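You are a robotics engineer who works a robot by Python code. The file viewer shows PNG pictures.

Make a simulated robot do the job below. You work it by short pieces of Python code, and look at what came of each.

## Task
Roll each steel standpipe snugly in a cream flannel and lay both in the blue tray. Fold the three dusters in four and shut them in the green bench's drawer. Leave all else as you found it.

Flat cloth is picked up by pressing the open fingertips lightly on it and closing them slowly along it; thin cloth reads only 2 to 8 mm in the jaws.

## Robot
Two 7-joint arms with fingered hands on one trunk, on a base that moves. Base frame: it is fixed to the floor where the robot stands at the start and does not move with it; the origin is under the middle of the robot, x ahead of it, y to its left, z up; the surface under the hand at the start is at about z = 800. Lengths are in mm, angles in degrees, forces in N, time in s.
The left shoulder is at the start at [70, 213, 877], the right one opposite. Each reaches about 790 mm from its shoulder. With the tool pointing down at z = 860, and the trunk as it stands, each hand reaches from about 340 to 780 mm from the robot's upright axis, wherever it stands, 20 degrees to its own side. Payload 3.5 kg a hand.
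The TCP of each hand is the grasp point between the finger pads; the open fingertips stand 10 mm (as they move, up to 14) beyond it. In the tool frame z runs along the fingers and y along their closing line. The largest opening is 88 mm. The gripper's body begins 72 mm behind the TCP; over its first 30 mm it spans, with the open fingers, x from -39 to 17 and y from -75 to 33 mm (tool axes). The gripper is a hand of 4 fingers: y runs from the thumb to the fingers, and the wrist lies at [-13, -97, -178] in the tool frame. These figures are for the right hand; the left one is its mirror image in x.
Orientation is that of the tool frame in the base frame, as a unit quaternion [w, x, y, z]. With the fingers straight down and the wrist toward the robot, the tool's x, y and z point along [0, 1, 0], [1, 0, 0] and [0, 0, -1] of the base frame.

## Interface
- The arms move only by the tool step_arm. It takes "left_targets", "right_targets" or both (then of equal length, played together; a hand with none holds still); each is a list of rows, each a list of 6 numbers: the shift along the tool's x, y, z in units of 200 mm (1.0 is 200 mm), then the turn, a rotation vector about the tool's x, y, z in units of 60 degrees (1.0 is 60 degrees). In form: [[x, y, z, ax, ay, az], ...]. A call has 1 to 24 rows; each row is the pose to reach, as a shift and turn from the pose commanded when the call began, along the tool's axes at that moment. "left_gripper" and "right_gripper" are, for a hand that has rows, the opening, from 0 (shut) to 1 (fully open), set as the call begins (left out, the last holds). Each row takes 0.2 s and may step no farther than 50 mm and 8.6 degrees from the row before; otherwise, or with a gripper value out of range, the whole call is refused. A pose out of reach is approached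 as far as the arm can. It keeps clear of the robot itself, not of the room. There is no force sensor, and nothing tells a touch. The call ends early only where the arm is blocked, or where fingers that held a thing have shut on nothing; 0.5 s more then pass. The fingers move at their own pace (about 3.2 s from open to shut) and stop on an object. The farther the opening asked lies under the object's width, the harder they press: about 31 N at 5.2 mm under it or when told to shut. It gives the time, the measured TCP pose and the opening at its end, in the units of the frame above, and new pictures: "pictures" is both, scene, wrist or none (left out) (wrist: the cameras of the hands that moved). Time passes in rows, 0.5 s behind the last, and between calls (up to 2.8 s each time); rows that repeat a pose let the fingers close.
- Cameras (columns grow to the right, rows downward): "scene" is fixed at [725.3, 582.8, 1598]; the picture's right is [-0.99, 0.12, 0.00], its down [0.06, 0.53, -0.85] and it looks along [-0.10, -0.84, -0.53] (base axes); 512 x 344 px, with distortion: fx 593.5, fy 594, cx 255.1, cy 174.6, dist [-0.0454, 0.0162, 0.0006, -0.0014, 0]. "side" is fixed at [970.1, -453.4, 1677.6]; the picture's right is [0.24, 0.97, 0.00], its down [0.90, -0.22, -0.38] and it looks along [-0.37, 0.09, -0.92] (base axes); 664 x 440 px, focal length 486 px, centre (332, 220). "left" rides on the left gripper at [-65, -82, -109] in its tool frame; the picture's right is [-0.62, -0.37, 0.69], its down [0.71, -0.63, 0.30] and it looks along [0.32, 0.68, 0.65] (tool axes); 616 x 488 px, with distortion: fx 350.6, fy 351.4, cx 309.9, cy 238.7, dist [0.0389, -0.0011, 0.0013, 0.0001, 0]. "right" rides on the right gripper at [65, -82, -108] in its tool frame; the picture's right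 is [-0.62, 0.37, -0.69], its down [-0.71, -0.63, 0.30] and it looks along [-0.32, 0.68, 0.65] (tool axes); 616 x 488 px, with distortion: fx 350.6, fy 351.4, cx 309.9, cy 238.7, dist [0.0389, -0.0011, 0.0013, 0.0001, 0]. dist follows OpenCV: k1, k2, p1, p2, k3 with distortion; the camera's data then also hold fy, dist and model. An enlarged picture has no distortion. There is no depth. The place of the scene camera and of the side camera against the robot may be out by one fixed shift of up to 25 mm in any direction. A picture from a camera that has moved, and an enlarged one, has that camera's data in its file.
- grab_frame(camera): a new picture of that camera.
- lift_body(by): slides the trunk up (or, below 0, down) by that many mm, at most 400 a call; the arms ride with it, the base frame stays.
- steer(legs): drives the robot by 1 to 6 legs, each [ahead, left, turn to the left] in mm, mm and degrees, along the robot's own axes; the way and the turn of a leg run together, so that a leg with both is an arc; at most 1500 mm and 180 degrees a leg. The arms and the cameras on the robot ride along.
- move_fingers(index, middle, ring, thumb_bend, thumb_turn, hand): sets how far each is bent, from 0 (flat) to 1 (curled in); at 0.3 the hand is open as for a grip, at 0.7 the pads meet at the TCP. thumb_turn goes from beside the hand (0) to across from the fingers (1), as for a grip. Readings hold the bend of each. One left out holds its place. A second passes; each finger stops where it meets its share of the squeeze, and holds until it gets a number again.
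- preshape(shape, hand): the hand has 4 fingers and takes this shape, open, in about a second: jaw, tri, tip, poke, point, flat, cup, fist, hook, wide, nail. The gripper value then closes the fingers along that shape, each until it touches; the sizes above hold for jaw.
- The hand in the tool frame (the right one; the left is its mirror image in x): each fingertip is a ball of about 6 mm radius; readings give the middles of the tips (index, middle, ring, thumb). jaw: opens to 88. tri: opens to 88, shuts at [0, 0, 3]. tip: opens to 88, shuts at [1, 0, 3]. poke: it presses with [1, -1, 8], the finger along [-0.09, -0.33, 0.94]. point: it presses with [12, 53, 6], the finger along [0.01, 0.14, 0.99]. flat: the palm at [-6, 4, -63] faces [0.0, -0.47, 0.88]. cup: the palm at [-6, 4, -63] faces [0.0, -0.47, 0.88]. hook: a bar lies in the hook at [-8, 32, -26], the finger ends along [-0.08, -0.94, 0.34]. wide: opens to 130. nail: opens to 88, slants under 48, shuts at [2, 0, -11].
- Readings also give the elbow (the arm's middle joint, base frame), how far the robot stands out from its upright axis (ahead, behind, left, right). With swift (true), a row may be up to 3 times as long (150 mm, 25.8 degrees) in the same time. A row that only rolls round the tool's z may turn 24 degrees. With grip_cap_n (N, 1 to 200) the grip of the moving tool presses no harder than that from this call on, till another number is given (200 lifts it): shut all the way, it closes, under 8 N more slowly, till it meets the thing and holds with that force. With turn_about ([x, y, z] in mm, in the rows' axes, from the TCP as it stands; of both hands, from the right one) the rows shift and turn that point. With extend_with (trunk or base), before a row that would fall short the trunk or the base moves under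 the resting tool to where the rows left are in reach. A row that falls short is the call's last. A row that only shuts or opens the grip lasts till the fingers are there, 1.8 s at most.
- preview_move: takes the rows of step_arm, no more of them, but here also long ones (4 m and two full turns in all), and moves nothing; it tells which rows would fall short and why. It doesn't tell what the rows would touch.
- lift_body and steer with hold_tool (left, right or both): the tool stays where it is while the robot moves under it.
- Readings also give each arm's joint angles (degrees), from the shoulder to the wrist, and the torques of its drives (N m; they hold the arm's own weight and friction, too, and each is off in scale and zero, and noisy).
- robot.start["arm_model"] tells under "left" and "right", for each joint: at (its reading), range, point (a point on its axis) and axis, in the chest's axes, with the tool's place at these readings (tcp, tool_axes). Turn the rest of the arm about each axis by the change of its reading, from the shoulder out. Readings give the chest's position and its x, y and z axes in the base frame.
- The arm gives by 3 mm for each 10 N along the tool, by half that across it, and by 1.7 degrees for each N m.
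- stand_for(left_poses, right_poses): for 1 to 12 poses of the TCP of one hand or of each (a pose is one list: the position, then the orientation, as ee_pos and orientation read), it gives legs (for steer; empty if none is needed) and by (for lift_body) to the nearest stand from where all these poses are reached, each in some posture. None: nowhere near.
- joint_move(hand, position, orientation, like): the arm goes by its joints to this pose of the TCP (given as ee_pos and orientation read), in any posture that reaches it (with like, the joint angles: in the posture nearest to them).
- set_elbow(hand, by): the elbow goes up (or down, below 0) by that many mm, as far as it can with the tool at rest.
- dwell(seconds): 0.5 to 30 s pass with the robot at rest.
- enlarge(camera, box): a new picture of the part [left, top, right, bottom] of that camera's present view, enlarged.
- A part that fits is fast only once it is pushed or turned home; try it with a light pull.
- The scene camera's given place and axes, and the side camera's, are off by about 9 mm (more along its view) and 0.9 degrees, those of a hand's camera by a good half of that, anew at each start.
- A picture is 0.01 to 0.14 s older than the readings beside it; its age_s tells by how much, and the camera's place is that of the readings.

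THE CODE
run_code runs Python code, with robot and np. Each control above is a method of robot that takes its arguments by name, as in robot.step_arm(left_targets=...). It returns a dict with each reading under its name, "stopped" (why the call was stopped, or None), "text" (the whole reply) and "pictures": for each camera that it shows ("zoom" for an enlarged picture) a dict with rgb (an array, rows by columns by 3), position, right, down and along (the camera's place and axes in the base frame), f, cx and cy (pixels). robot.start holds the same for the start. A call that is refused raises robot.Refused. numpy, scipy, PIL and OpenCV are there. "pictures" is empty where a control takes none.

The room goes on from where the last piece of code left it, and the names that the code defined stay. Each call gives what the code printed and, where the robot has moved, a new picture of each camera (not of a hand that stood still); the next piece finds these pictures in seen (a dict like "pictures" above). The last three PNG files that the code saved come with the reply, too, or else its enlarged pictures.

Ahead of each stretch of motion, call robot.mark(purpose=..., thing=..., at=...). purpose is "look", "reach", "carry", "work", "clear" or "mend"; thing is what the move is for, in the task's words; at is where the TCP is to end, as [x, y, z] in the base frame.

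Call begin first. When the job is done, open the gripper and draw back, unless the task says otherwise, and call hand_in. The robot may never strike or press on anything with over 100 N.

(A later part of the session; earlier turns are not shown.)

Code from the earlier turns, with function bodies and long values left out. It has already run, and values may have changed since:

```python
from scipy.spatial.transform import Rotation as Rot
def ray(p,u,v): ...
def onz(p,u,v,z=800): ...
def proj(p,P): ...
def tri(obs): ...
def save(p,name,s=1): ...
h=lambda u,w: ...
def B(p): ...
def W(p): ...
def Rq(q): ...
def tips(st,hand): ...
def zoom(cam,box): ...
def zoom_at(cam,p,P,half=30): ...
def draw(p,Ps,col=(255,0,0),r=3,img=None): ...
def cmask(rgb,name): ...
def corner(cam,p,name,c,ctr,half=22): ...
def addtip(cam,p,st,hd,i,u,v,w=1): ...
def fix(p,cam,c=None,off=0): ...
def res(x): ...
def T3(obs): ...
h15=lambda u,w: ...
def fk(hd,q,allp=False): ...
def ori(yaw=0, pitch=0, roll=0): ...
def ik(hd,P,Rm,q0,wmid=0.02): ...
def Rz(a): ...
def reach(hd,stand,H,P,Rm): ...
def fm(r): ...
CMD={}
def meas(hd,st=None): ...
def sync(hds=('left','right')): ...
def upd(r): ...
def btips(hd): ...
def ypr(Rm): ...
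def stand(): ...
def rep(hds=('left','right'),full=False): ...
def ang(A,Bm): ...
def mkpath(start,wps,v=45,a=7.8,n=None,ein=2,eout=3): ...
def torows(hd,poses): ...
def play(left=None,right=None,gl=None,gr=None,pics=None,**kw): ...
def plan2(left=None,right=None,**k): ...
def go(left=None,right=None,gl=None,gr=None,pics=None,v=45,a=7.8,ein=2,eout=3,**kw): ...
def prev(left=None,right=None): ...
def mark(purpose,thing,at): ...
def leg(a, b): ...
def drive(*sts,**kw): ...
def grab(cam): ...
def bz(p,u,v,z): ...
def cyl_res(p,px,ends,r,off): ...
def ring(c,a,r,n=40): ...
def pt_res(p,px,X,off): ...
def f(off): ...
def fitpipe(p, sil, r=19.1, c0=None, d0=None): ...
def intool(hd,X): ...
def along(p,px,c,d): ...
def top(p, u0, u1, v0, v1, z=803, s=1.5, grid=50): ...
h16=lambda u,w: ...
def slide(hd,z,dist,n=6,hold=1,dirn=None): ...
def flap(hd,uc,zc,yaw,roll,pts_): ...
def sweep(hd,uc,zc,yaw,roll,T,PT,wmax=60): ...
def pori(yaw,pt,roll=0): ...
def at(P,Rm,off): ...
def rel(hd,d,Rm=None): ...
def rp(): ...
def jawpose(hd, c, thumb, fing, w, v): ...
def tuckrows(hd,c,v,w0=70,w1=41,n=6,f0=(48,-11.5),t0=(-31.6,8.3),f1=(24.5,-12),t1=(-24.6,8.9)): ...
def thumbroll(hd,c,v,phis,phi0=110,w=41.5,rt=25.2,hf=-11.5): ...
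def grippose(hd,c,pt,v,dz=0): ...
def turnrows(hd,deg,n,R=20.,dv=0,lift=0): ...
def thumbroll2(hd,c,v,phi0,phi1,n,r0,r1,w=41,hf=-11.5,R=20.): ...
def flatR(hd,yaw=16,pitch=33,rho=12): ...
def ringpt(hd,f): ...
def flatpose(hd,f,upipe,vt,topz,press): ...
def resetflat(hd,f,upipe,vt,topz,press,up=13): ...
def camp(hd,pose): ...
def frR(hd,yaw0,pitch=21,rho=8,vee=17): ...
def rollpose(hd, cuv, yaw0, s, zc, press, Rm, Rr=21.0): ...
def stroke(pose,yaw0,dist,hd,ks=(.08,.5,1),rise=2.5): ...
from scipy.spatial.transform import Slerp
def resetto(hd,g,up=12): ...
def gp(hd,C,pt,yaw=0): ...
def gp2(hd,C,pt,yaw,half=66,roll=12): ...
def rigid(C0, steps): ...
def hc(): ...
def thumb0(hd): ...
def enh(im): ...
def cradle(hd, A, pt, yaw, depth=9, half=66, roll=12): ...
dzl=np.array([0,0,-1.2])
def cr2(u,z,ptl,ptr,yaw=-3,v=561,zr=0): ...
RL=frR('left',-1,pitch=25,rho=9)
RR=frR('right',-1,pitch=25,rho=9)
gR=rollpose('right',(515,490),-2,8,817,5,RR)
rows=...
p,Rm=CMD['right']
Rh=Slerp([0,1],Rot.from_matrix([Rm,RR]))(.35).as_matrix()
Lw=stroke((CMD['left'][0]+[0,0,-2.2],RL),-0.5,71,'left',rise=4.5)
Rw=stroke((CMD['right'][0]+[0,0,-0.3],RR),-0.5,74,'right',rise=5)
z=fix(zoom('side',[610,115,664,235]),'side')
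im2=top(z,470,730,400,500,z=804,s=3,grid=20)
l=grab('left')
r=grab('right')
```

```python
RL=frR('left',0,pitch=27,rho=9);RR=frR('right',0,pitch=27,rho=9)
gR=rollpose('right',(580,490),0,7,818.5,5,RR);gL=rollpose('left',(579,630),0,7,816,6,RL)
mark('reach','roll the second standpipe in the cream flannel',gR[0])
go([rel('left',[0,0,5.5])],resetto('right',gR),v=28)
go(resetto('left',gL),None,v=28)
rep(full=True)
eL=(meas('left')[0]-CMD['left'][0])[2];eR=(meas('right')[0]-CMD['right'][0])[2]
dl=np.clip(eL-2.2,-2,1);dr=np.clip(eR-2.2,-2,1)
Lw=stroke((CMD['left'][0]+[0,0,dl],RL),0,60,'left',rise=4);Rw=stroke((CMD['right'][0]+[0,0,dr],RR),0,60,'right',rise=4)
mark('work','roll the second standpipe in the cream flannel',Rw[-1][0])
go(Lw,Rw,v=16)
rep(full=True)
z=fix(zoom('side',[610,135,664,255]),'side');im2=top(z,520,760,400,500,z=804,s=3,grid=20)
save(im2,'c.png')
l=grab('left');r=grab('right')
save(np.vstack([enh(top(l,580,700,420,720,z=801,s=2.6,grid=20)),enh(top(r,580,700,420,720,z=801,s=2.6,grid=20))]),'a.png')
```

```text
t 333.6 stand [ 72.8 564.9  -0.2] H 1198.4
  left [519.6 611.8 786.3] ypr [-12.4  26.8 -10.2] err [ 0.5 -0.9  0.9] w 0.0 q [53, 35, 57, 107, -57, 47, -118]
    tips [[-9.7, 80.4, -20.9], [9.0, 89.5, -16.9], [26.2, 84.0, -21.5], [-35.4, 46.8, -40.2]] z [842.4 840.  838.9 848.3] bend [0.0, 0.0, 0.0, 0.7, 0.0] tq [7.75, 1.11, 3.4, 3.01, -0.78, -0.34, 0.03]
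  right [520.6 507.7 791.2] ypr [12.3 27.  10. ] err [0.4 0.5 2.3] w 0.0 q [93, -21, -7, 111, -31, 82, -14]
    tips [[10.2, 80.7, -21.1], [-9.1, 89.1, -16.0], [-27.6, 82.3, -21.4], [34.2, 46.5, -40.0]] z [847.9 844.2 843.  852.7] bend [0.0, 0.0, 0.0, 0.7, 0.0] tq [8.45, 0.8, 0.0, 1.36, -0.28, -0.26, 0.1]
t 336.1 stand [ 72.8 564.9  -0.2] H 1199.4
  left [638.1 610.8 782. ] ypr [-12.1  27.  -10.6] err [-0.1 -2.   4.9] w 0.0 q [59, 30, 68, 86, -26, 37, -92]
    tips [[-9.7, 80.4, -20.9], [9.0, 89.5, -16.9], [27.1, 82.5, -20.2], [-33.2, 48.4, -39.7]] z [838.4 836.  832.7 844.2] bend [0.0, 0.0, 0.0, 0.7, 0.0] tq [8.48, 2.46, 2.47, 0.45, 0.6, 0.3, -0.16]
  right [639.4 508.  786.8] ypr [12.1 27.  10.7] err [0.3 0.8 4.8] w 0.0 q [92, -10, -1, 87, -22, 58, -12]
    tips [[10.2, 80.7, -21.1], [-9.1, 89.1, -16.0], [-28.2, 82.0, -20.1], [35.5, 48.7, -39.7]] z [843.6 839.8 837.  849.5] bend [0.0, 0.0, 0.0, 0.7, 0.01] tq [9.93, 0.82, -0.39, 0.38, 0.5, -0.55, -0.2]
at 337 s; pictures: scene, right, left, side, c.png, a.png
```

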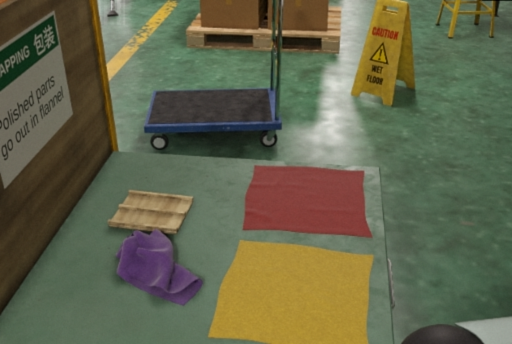

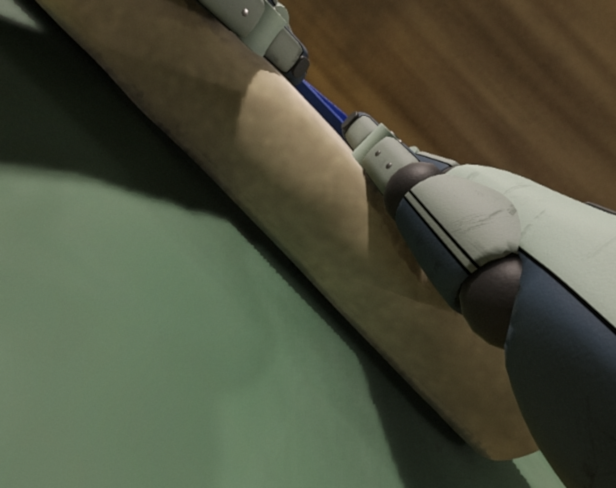

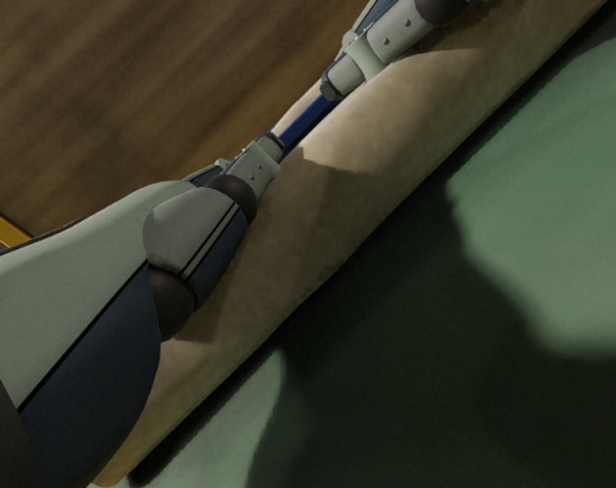

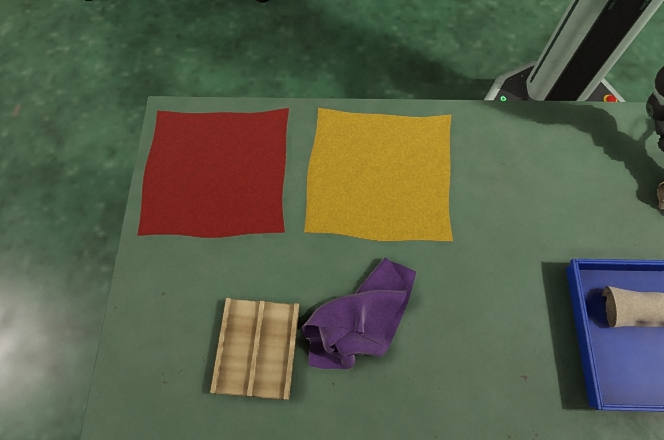

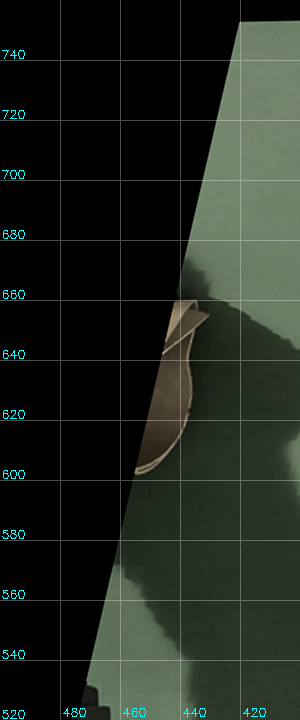

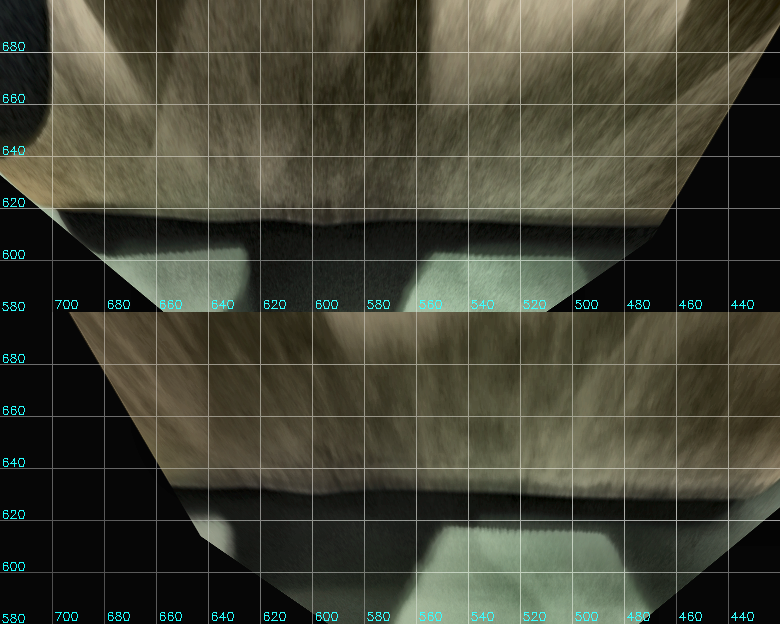

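```python
Lw=stroke(CMD['left'],0,13,'left',rise=4,ks=(1,));Rw=stroke(CMD['right'],0,13,'right',rise=4,ks=(1,))
go(Lw,Rw,v=9,ein=1);rep()
A=np.array([647.,561,823])
gR=cradle('right',A,2,-1);gL=cradle('left',A+dzl,2,-1)
mark('reach','the second standpipe rolled in the cream flannel',gR[0])
pl=CMD['left'][0];pr=CMD['right'][0]
go([(pl+[0,0,9],RL),(pl+[0,0,28],RL),(gL[0]+[0,0,68],gL[1])],[(pr+[0,0,9],RR),(pr+[0,0,28],RR),(gR[0]+[0,0,68],gR[1])],v=22,ein=4)
rep()
l=grab('left');r=grab('right')
save(np.vstack([enh(top(l,580,740,410,720,z=822,s=2.6,grid=20)),enh(top(r,580,740,410,720,z=822,s=2.6,grid=20))]),'a.png')
print(B(l['position']),B(r['position']))
save(np.hstack([enh(l['rgb']),enh(r['rgb'])]),'b.png')
```

```text
t 340.5 stand [ 72.9 565.   -0.2] H 1199.6
  left [664.5 611.1 783.5] ypr [-12.2  26.9 -10.5] err [ 0.6 -1.7  4.7] w 0.0 q [59, 29, 71, 80, -21, 33, -89]
  right [665.6 507.6 788. ] ypr [12.3 26.8 10.5] err [0.7 0.4 4.3] w 0.0 q [92, -9, 0, 81, -20, 52, -11]
t 342.9 stand [ 72.8 564.9  -0.2] H 1198.6
  left [647.8 623.2 884.8] ypr [ -4.8   2.1 -11.7] err [-0.2 -0.6 -0.1] w 0.0 q [74, 32, 96, 93, 50, 37, -48]
  right [646.  498.2 886.8] ypr [ 3.   2.  11.9] err [0.1 0.  0.7] w 0.0 q [118, -3, 16, 97, 4, 19, 6]
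[ 556.4  589.6 1004.1] [562.6 533.  996.1]
at 343 s; pictures: scene, right, left, side, a.png, b.png
```

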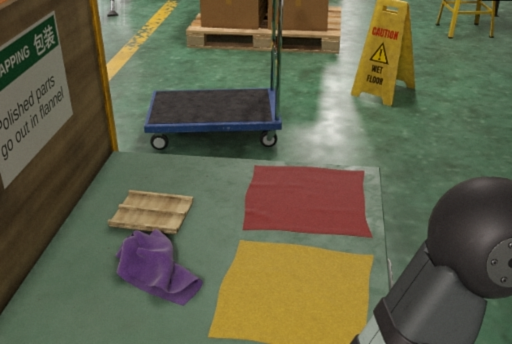

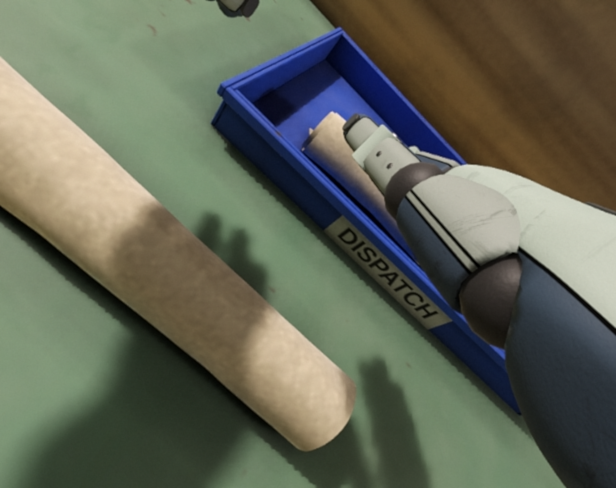

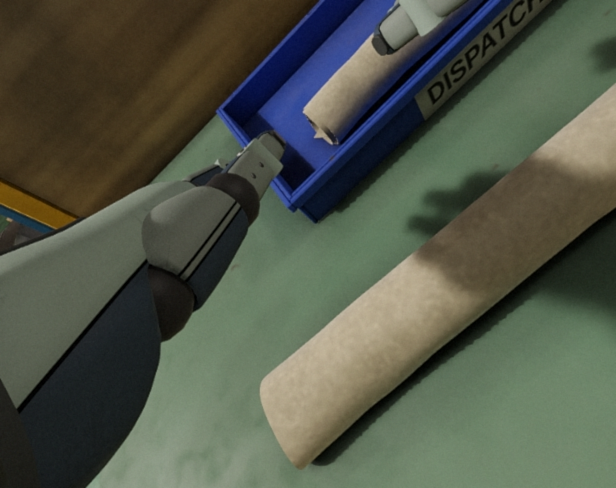

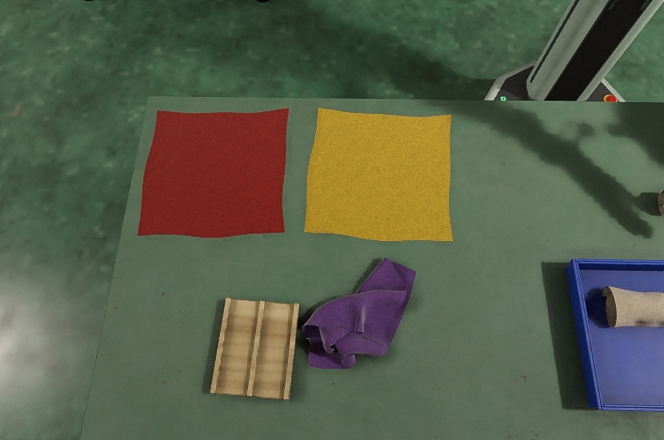

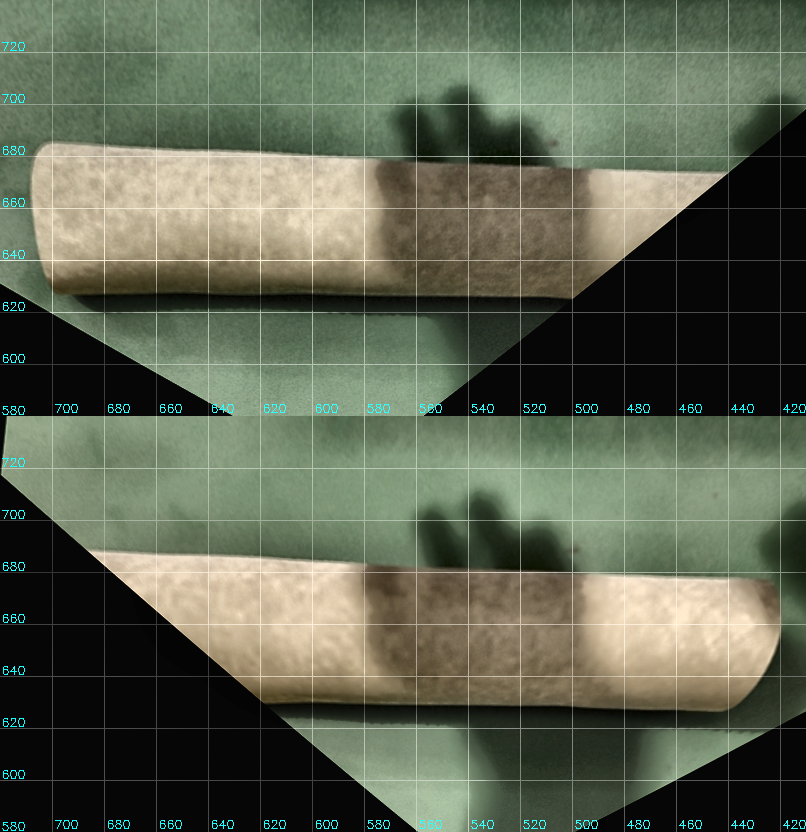

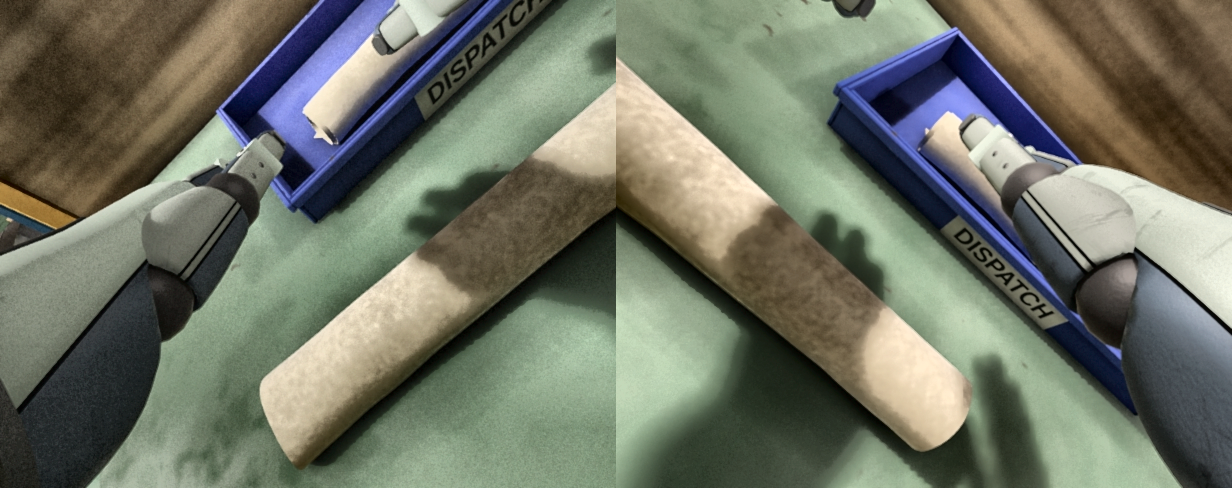

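```python
upd(robot.preshape(shape='jaw',hand='right'));upd(robot.preshape(shape='jaw',hand='left'))
z=fix(zoom('side',[624,180,664,230]),'side');save(z,'b.png');save(top(z,590,720,400,470,z=804,s=5,grid=20),'c.png')
```

```text
at 345 s; pictures: scene, right, left, side, b.png, c.png
```

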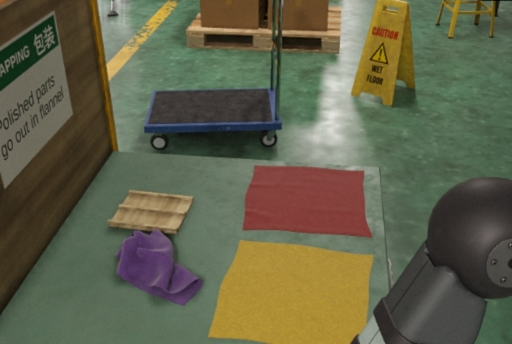

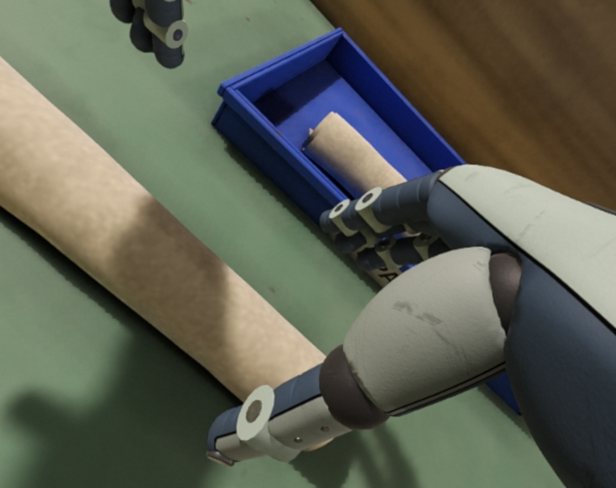

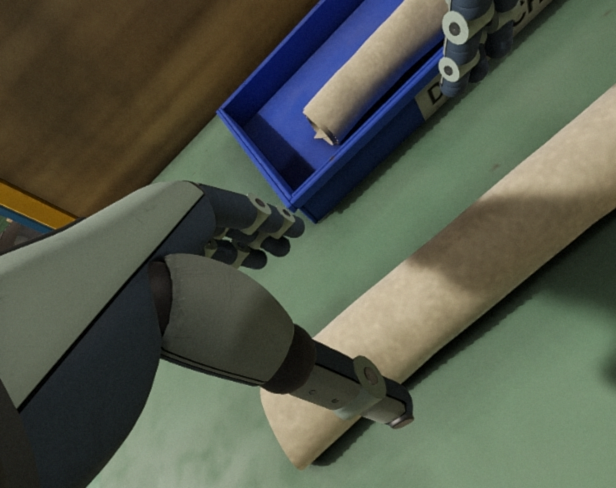

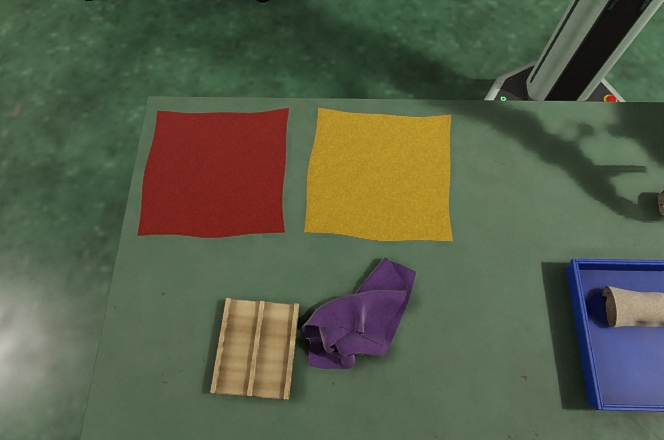

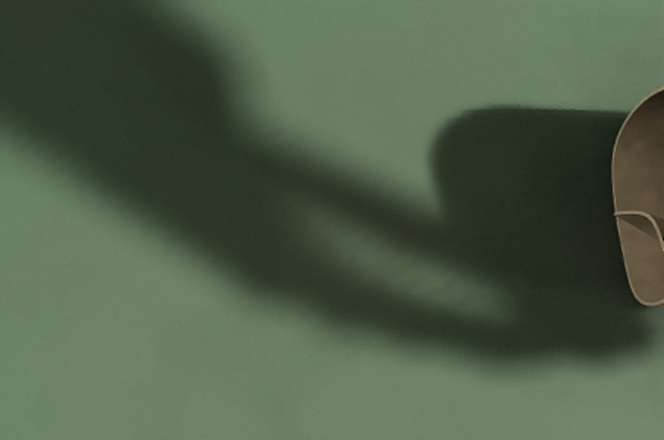

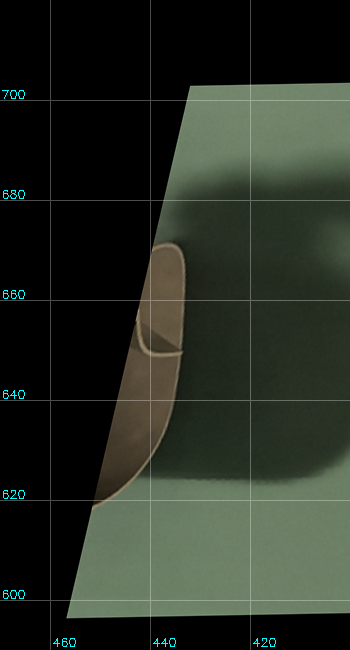

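```python
A=np.array([652.5,562,822.5])
gR=cradle('right',A+[1,0,0],2,-1.5);gL=cradle('left',A+dzl+[2,0,0],2,-1.5)
go([(gL[0]+[0,0,25],gL[1]),gL],[(gR[0]+[0,0,25],gR[1]),gR],gl=66,gr=64,v=18)
n=6
Lw=[cradle('left',A+dzl+[2*(1-min(1,i/5)),0,0],2+3*min(1,i/n),-1.5) for i in range(1,n+2)]
Rw=[cradle('right',A+[1*(1-min(1,i/5)),0,0],2+3*min(1,i/n),-1.5) for i in range(1,n+2)]
play(Lw,Rw,gl=30,gr=30,grip_cap_n=11)
rep(full=True);print(btips('left'),btips('right'))
mark('carry','the second standpipe rolled in the cream flannel',[950,357,820])
C0=hc()
L,R_=rigid(C0,[(C0+[0,0,25],0,0,-1.5),(C0+[15,0,62],.7,0,-.8),(np.array([700,562,902.]),1.5,0,0)])
go(L,R_,v=16);rep(full=True)
l=grab('left');r=grab('right');save(np.hstack([enh(l['rgb']),enh(r['rgb'])]),'b.png')
```

```text
t 349.2 stand [ 72.8 564.9  -0.2] H 1198.5
  left [654.2 623.6 816. ] ypr [ -5.4   4.7 -11.7] err [-0.1 -1.2 -0.4] w 31.9 q [67, 31, 88, 86, 30, 37, -60]
    tips [[-4.4, 20.8, 3.5], [9.3, 19.2, 4.3], [22.9, 18.2, 0.7], [-1.1, -26.8, 3.6]] z [815.2 811.5 812.2 810.5] bend [0.56, 0.58, 0.59, 0.52, 1.0] tq [15.47, 1.54, 7.8, 1.72, -1.22, 0.34, 0.09]
  right [650.9 499.4 817.5] ypr [ 2.6  4.9 11.7] err [-0.1  0.2 -0.1] w 33.1 q [106, -4, 13, 89, 3, 26, 4]
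    tips [[5.5, 23.1, 4.1], [-10.0, 20.9, 3.1], [-23.0, 18.4, 1.2], [0.1, -25.4, 2.9]] z [816.6 814.2 813.2 812.5] bend [0.54, 0.56, 0.58, 0.55, 1.0] tq [14.58, 1.71, 1.08, -2.91, 0.0, 0.66, 0.05]
[[674.6 616.6 815.2]
 [674.5 629.9 811.5]
 [674.8 644.  812.2]
 [627.7 624.3 810.5]] [[673.9 506.7 816.6]
 [672.6 491.3 814.2]
 [670.7 478.1 813.2]
 [625.8 499.  812.5]]
t 351.7 stand [ 72.8 564.9  -0.2] H 1198.3
  left [699.8 623.8 906.3] ypr [ -4.1   5.1 -11.7] err [ 0.4 -1.   0.9] w 32.1 q [76, 28, 97, 82, 46, 33, -54]
    tips [[-4.4, 20.8, 3.5], [9.2, 18.7, 1.9], [23.1, 17.6, 1.4], [-1.1, -26.8, 3.6]] z [905.6 904.3 901.8 900.6] bend [0.56, 0.58, 0.6, 0.52, 1.0] tq [16.36, 0.94, 7.78, 0.72, -1.15, 0.55, -0.01]
  right [699.2 499.8 907. ] ypr [ 3.9  4.9 11.6] err [-0.2  0.6  0.4] w 33.1 q [116, -3, 15, 86, 3, 12, 3]
    tips [[4.4, 22.5, 3.5], [-10.0, 20.9, 3.1], [-24.4, 18.7, 2.2], [0.1, -25.4, 2.9]] z [906.4 903.7 901.5 902. ] bend [0.55, 0.56, 0.58, 0.55, 1.0] tq [14.81, 2.29, 0.63, -4.75, 0.2, 0.71, 0.03]
at 352 s; pictures: scene, right, left, side, b.png
```

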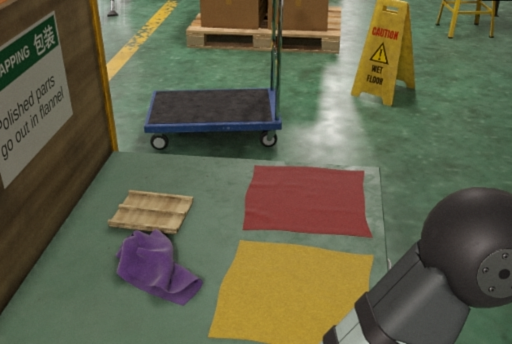

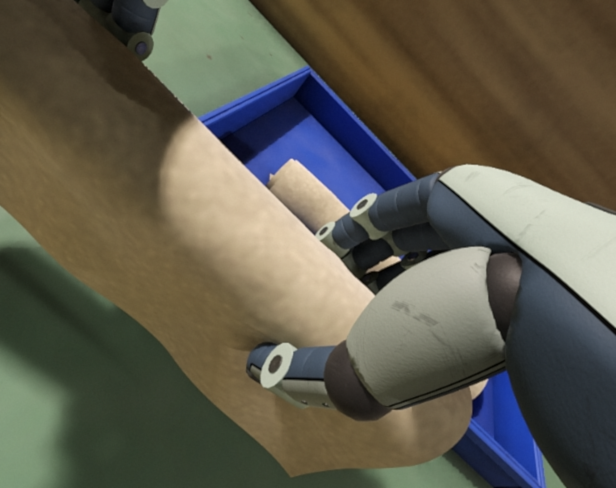

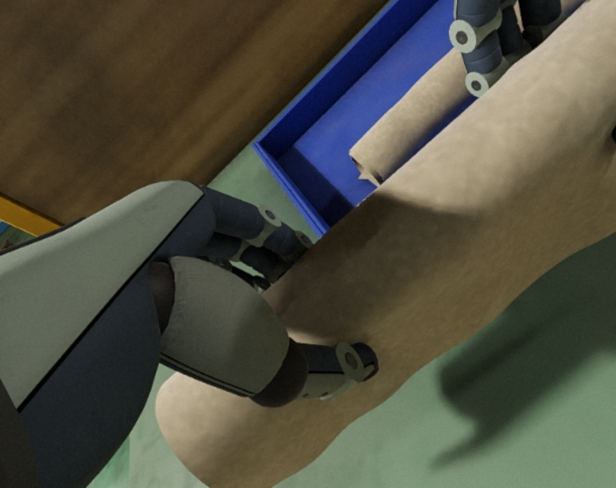

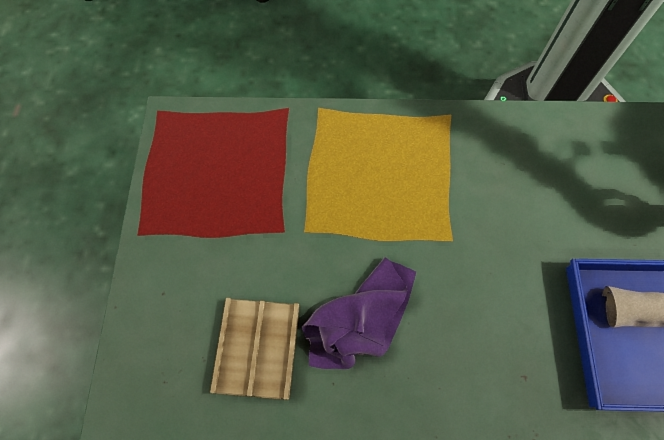

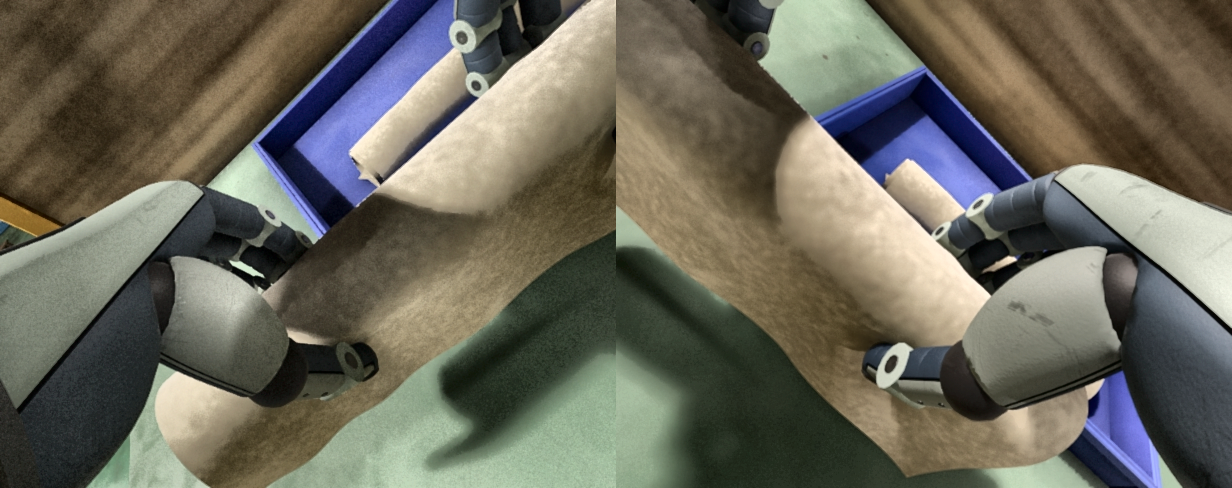

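```python
def onu(p,px,u):
    o,e=ray(p,*px);o=B(o);e=B(e);return o+e*(u-o[0])/e[0]
for u_ in(676,682,688):
    print(u_,[onu(r,px,u_).round(0).tolist() for px in((291,476),(200,385),(130,320),(20,225))],[onu(l,px,u_).round(0).tolist() for px in((300,468),(400,385),(520,295),(610,235))])
print(btips('right')[3],btips('left')[3],hc())
for st in[(280,424,0),(300,424,0)]:
  for u_,z_ in((985,850),(945,827)):
    for hd in('left','right'):
        print(st,u_,hd,reach(hd,st,1199,*cradle(hd,(u_,420,z_),-3,0,13)))
```

```text
676 [[676.0, 436.0, 832.0], [676.0, 503.0, 846.0], [676.0, 545.0, 852.0], [676.0, 600.0, 858.0]] [[676.0, 690.0, 856.0], [676.0, 626.0, 854.0], [676.0, 558.0, 847.0], [676.0, 510.0, 837.0]]
682 [[682.0, 427.0, 816.0], [682.0, 500.0, 831.0], [682.0, 546.0, 838.0], [682.0, 606.0, 844.0]] [[682.0, 699.0, 843.0], [682.0, 629.0, 841.0], [682.0, 555.0, 833.0], [682.0, 503.0, 822.0]]
688 [[688.0, 418.0, 799.0], [688.0, 498.0, 816.0], [688.0, 547.0, 823.0], [688.0, 612.0, 830.0]] [[688.0, 707.0, 829.0], [688.0, 632.0, 827.0], [688.0, 552.0, 818.0], [688.0, 497.0, 807.0]]
[674.2 498.8 902. ] [673.3 623.8 900.6] [700. 562. 902.]
(280, 424, 0) 985 left (array([ 82.3,  -7.7,  13.9,  21.5,   4. , -26.2,  -1.3]), np.float64(0.02711410265681174), np.float64(15.257091712711883))
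(280, 424, 0) 985 right (array([ 83.3,  -5.8,  18.7,  24. ,   6.5, -24.8,  -6.5]), np.float64(0.018568876562972878), np.float64(17.244678860319283))
(280, 424, 0) 945 left (array([ 81. ,   7.2,  63.8,  43.5,  31. ,   1.2, -44.8]), np.float64(0.0023026624794852076), np.float64(30.202136185859864))
(280, 424, 0) 945 right (array([ 86.8,   5.4,  44.4,  47.6,  21. ,  -4.6, -28.3]), np.float64(0.011717931767036675), np.float64(28.376812374469203))
(300, 424, 0) 985 left (array([ 84.4,   2.1,  53.8,  36. ,  28.6,  -8.6, -37.6]), np.float64(0.005240403734729098), np.float64(25.09310859662483))
(300, 424, 0) 985 right (array([ 89.3,   0.7,  34.3,  41.4,  16.4, -12.9, -19.7]), np.float64(0.008819810813037116), np.float64(23.719989246766673))
(300, 424, 0) 945 left (array([ 82.3,  11.9,  64.6,  54.6,  31.4,   7.2, -42.7]), np.float64(0.0010162334485847731), np.float64(34.90850537800133))
(300, 424, 0) 945 right (array([ 90.5,   7.7,  41.3,  58. ,  19.2,   0.4, -24. ]), np.float64(0.011732548245352699), np.float64(30.659479001918882))
at 352 s; pictures: none, as the robot has not moved
```

```python
def crT(u,z,ptl,ptr,v=420,yaw=0):
    return cradle('left',np.array([u,v,z])+dzl,ptl,yaw,12.5),cradle('right',np.array([u,v,z]),ptr,yaw,12.5)
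w=crT(712,946,0,-2,v=562);go([w[0]],[w[1]],v=14)
r=drive((300,423,0));print(r['stopped']);rep();print(hc())
l=grab('left');r=grab('right')
save(np.vstack([top(l,800,1080,200,660,z=838.5,s=1.6,grid=50),top(r,800,1080,200,660,z=838.5,s=1.6,grid=50)]),'a.png')
z=zoom('side',[560,270,664,420]);save(z,'c.png',1.3)
```

```text
None
t 363.7 stand [300.2 417.1   0.3] H 1198.4
  left [935.3 484.7 935.6] ypr [ -3.7  -0.2 -11.9] err [0. 0. 0.] w 31.9 q [81, 24, 99, 73, 56, 26, -52]
  right [936.2 360.4 937.2] ypr [ 4.4 -2.1 12.2] err [0. 0. 0.] w 33.1 q [119, -2, 15, 79, 3, -4, 4]
[935.9 422.6 932.3]
at 364 s; pictures: scene, right, left, side, a.png, c.png
```

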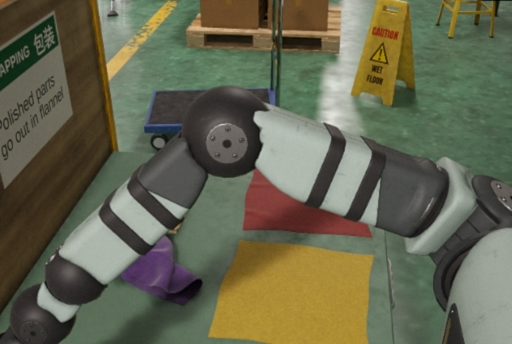

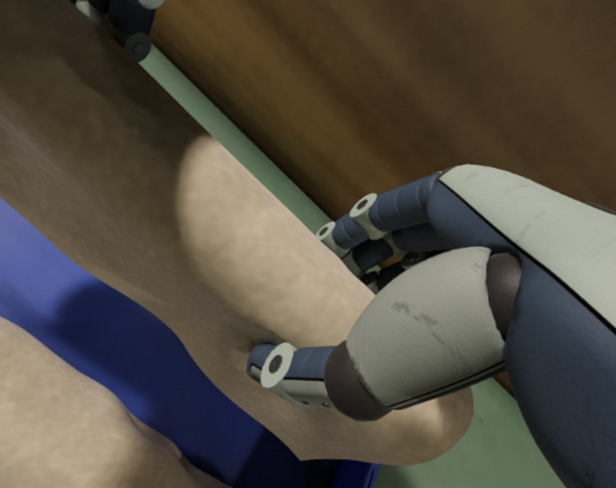

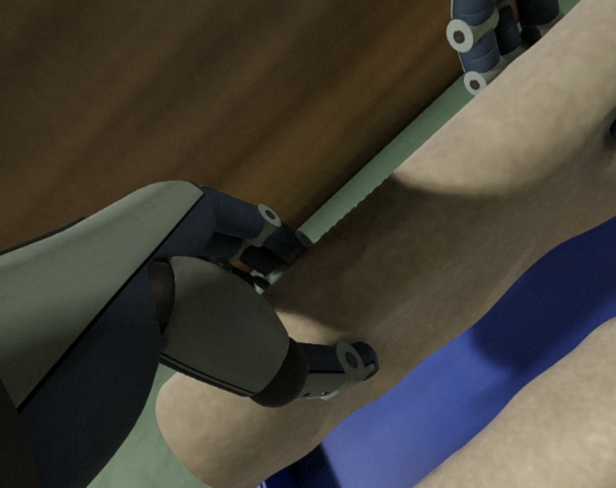

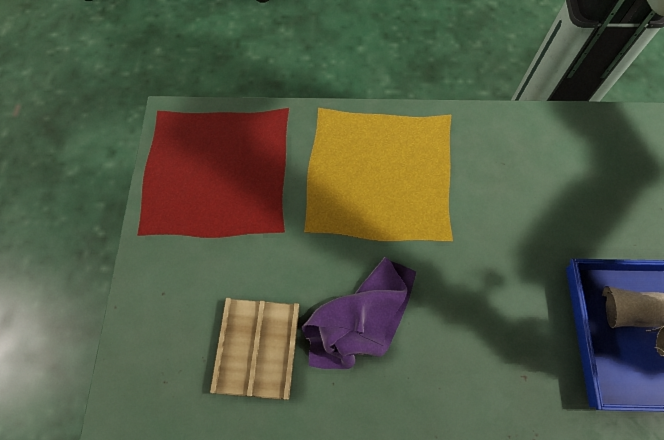

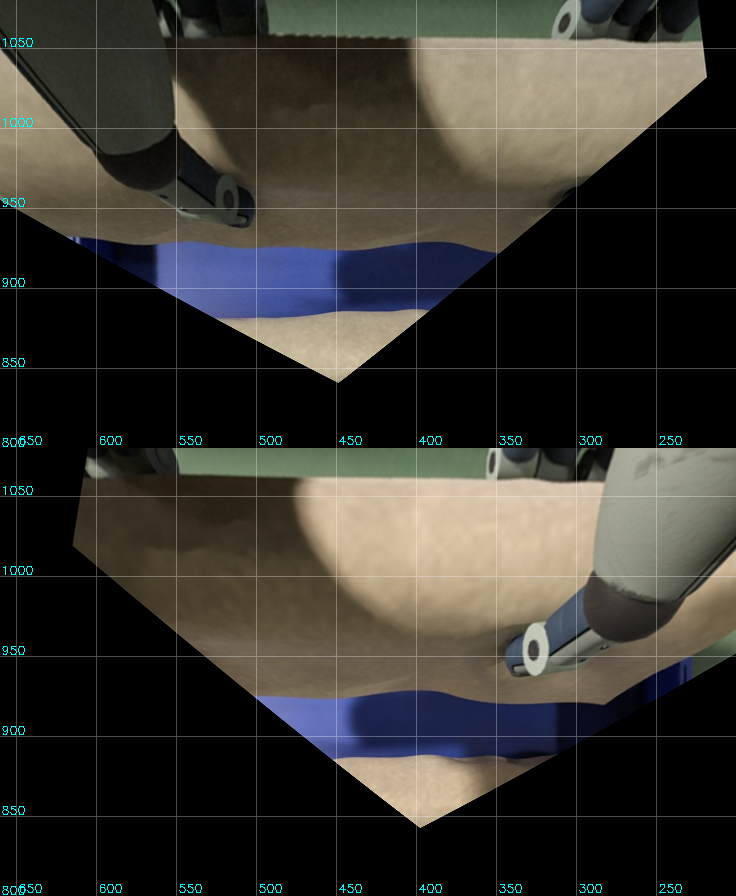

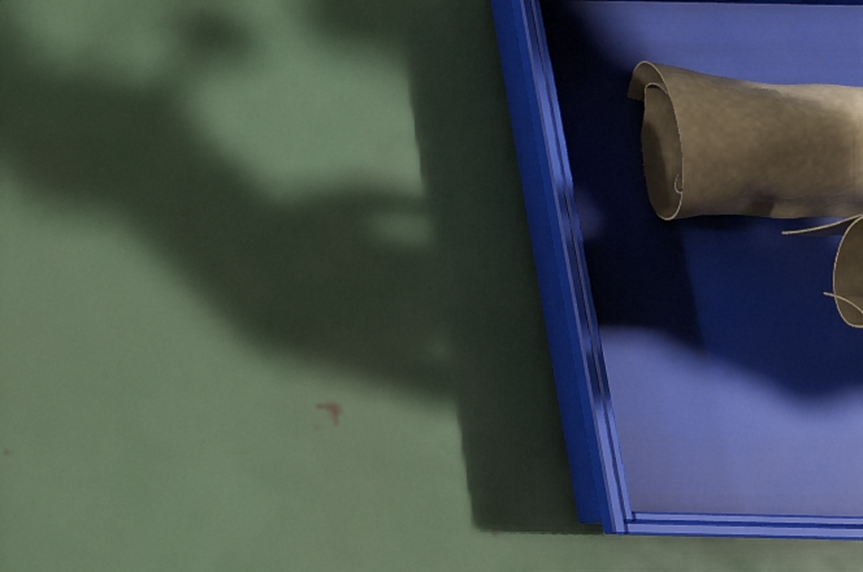

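```python
def crT(u,z,ptl,ptr,v=418,yaw=0,zr=0):
    return cradle('left',np.array([u,v,z])+dzl,ptl,yaw,12.5),cradle('right',np.array([u,v,z+zr]),ptr,yaw,12.5)
Wp=[crT(965,925,-3,-5),crT(986,890,-7,-10),crT(980,862,-10,-14),crT(958,841,-12,-17,zr=1),crT(942,833,-12,-18,zr=2.5),crT(934,831.5,-12,-18,zr=2.5)]
prev([w[0] for w in Wp],[w[1] for w in Wp])
go([w[0] for w in Wp],[w[1] for w in Wp],v=13);rep(full=True)
z=zoom('side',[560,270,664,420]);save(z,'c.png',1.3)
```

```text
every row is in reach
left fingertips at the last pose, as now bent (base frame): [[1041.0, 215.0, 816.0], [1043.0, 229.0, 814.0], [1046.0, 243.0, 813.0], [998.0, 234.0, 826.0]]
right fingertips at the last pose, as now bent (base frame): [[1012.0, 108.0, 818.0], [1007.0, 94.0, 815.0], [1002.0, 80.0, 815.0], [966.0, 111.0, 833.0]]
t 368.1 stand [300.2 417.1   0.3] H 1199.2
  left [932.  480.9 822.2] ypr [ -4.2 -11.8 -13. ] err [-0.1  0.1  0.1] w 31.7 q [82, 10, 70, 49, 42, 0, -45]
    tips [[-4.4, 20.8, 3.5], [9.2, 18.7, 1.9], [23.1, 17.6, 1.4], [-1.1, -26.8, 3.6]] z [815.6 814.5 812.2 824.5] bend [0.56, 0.58, 0.6, 0.53, 1.0] tq [17.99, 0.59, 5.1, -2.12, -0.84, 0.3, 0.02]
  right [931.  355.9 825.9] ypr [  4.4 -17.9  13.1] err [-0.2  0.7 -0.1] w 33.1 q [96, -4, 14, 50, 3, -26, 4]
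    tips [[5.3, 22.2, 2.5], [-10.0, 20.9, 3.1], [-24.4, 18.7, 2.2], [0.2, -25.6, 3.0]] z [817.9 814.4 812.8 831. ] bend [0.55, 0.57, 0.58, 0.55, 1.0] tq [17.32, 1.48, 0.96, -4.99, -0.13, 0.34, 0.03]
at 368 s; pictures: scene, right, left, side, c.png
```

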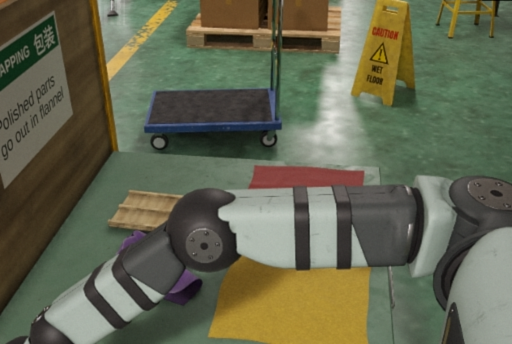

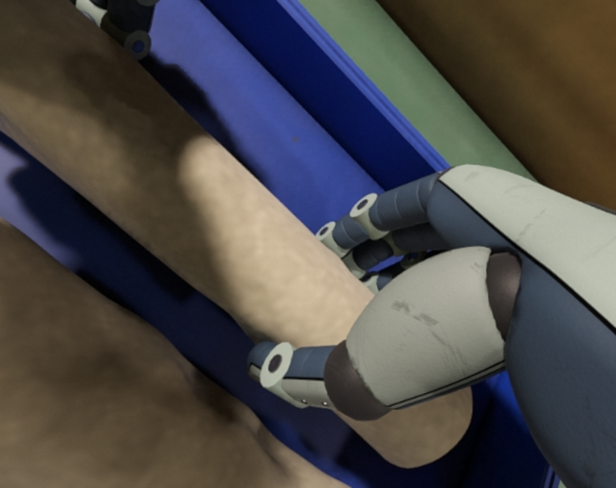

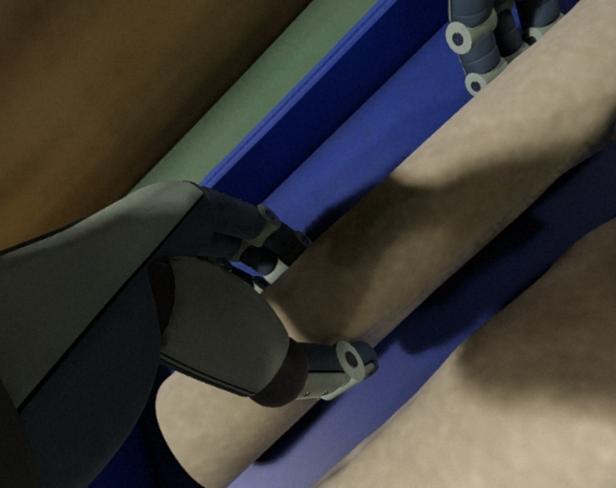

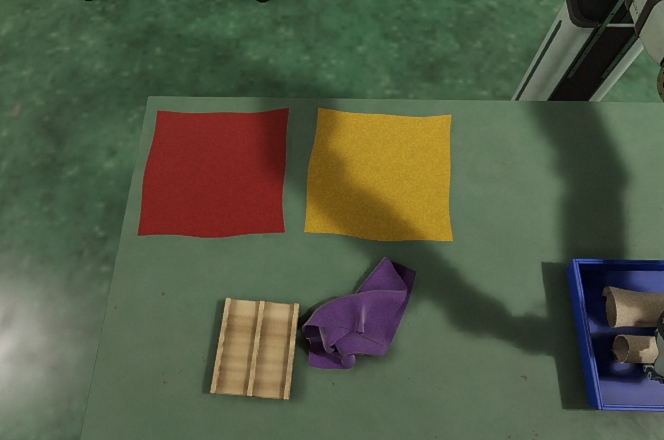

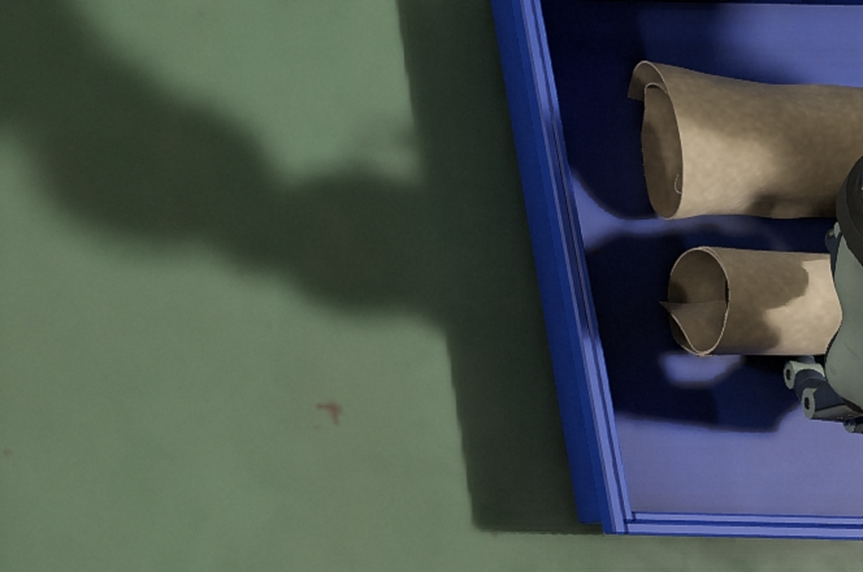

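```python
mark('clear','the second standpipe rolled in the cream flannel',[880,350,930])
rows=[crT(934,831.5+dz,pl_,pr_,zr=zr) for dz,pl_,pr_,zr in((0,-11.5,-17,2.3),(0.2,-10.5,-15,1.8),(0.6,-9,-13,1.3),(1.5,-7.5,-10,1),(4,-6,-8,.5),(10,-4,-5,0),(22,-2,-3,0),(40,0,0,0))]
play([w[0] for w in rows],[w[1] for w in rows],gl=58,gr=58)
pl,Rl=CMD['left'];pr,Rr_=CMD['right']
go([(pl+[-8,2,30],Rl),(np.array([850,500,935.]),ori(-4,5,-10))],[(pr+[-8,-2,30],Rr_),(np.array([850,340,935.]),ori(4,5,10))],v=28,ein=0)
rep()
l=grab('left');r=grab('right')
save(np.vstack([top(l,790,1010,240,620,z=826,s=2.2,grid=25),top(r,790,1010,240,620,z=826,s=2.2,grid=25)]),'a.png')
z=fix(zoom('side',[560,270,664,420]),'side');save(z,'c.png',1.3);save(top(z,790,1010,240,400,z=826,s=3.5,grid=25),'b.png')
```

```text
t 371.9 stand [300.2 417.1   0.3] H 1197.7
  left [849.4 501.2 935.3] ypr [-4.1  4.9 -9.9] err [-0.6  1.2  0.3] w 58.0 q [97, 34, 73, 106, 48, 33, -27]
  right [849.2 340.7 935.1] ypr [ 4.   4.9 10.3] err [-0.8  0.7  0.1] w 58.1 q [129, -1, 15, 109, 5, 22, 5]
at 372 s; pictures: scene, right, left, side, a.png, c.png, b.png
```

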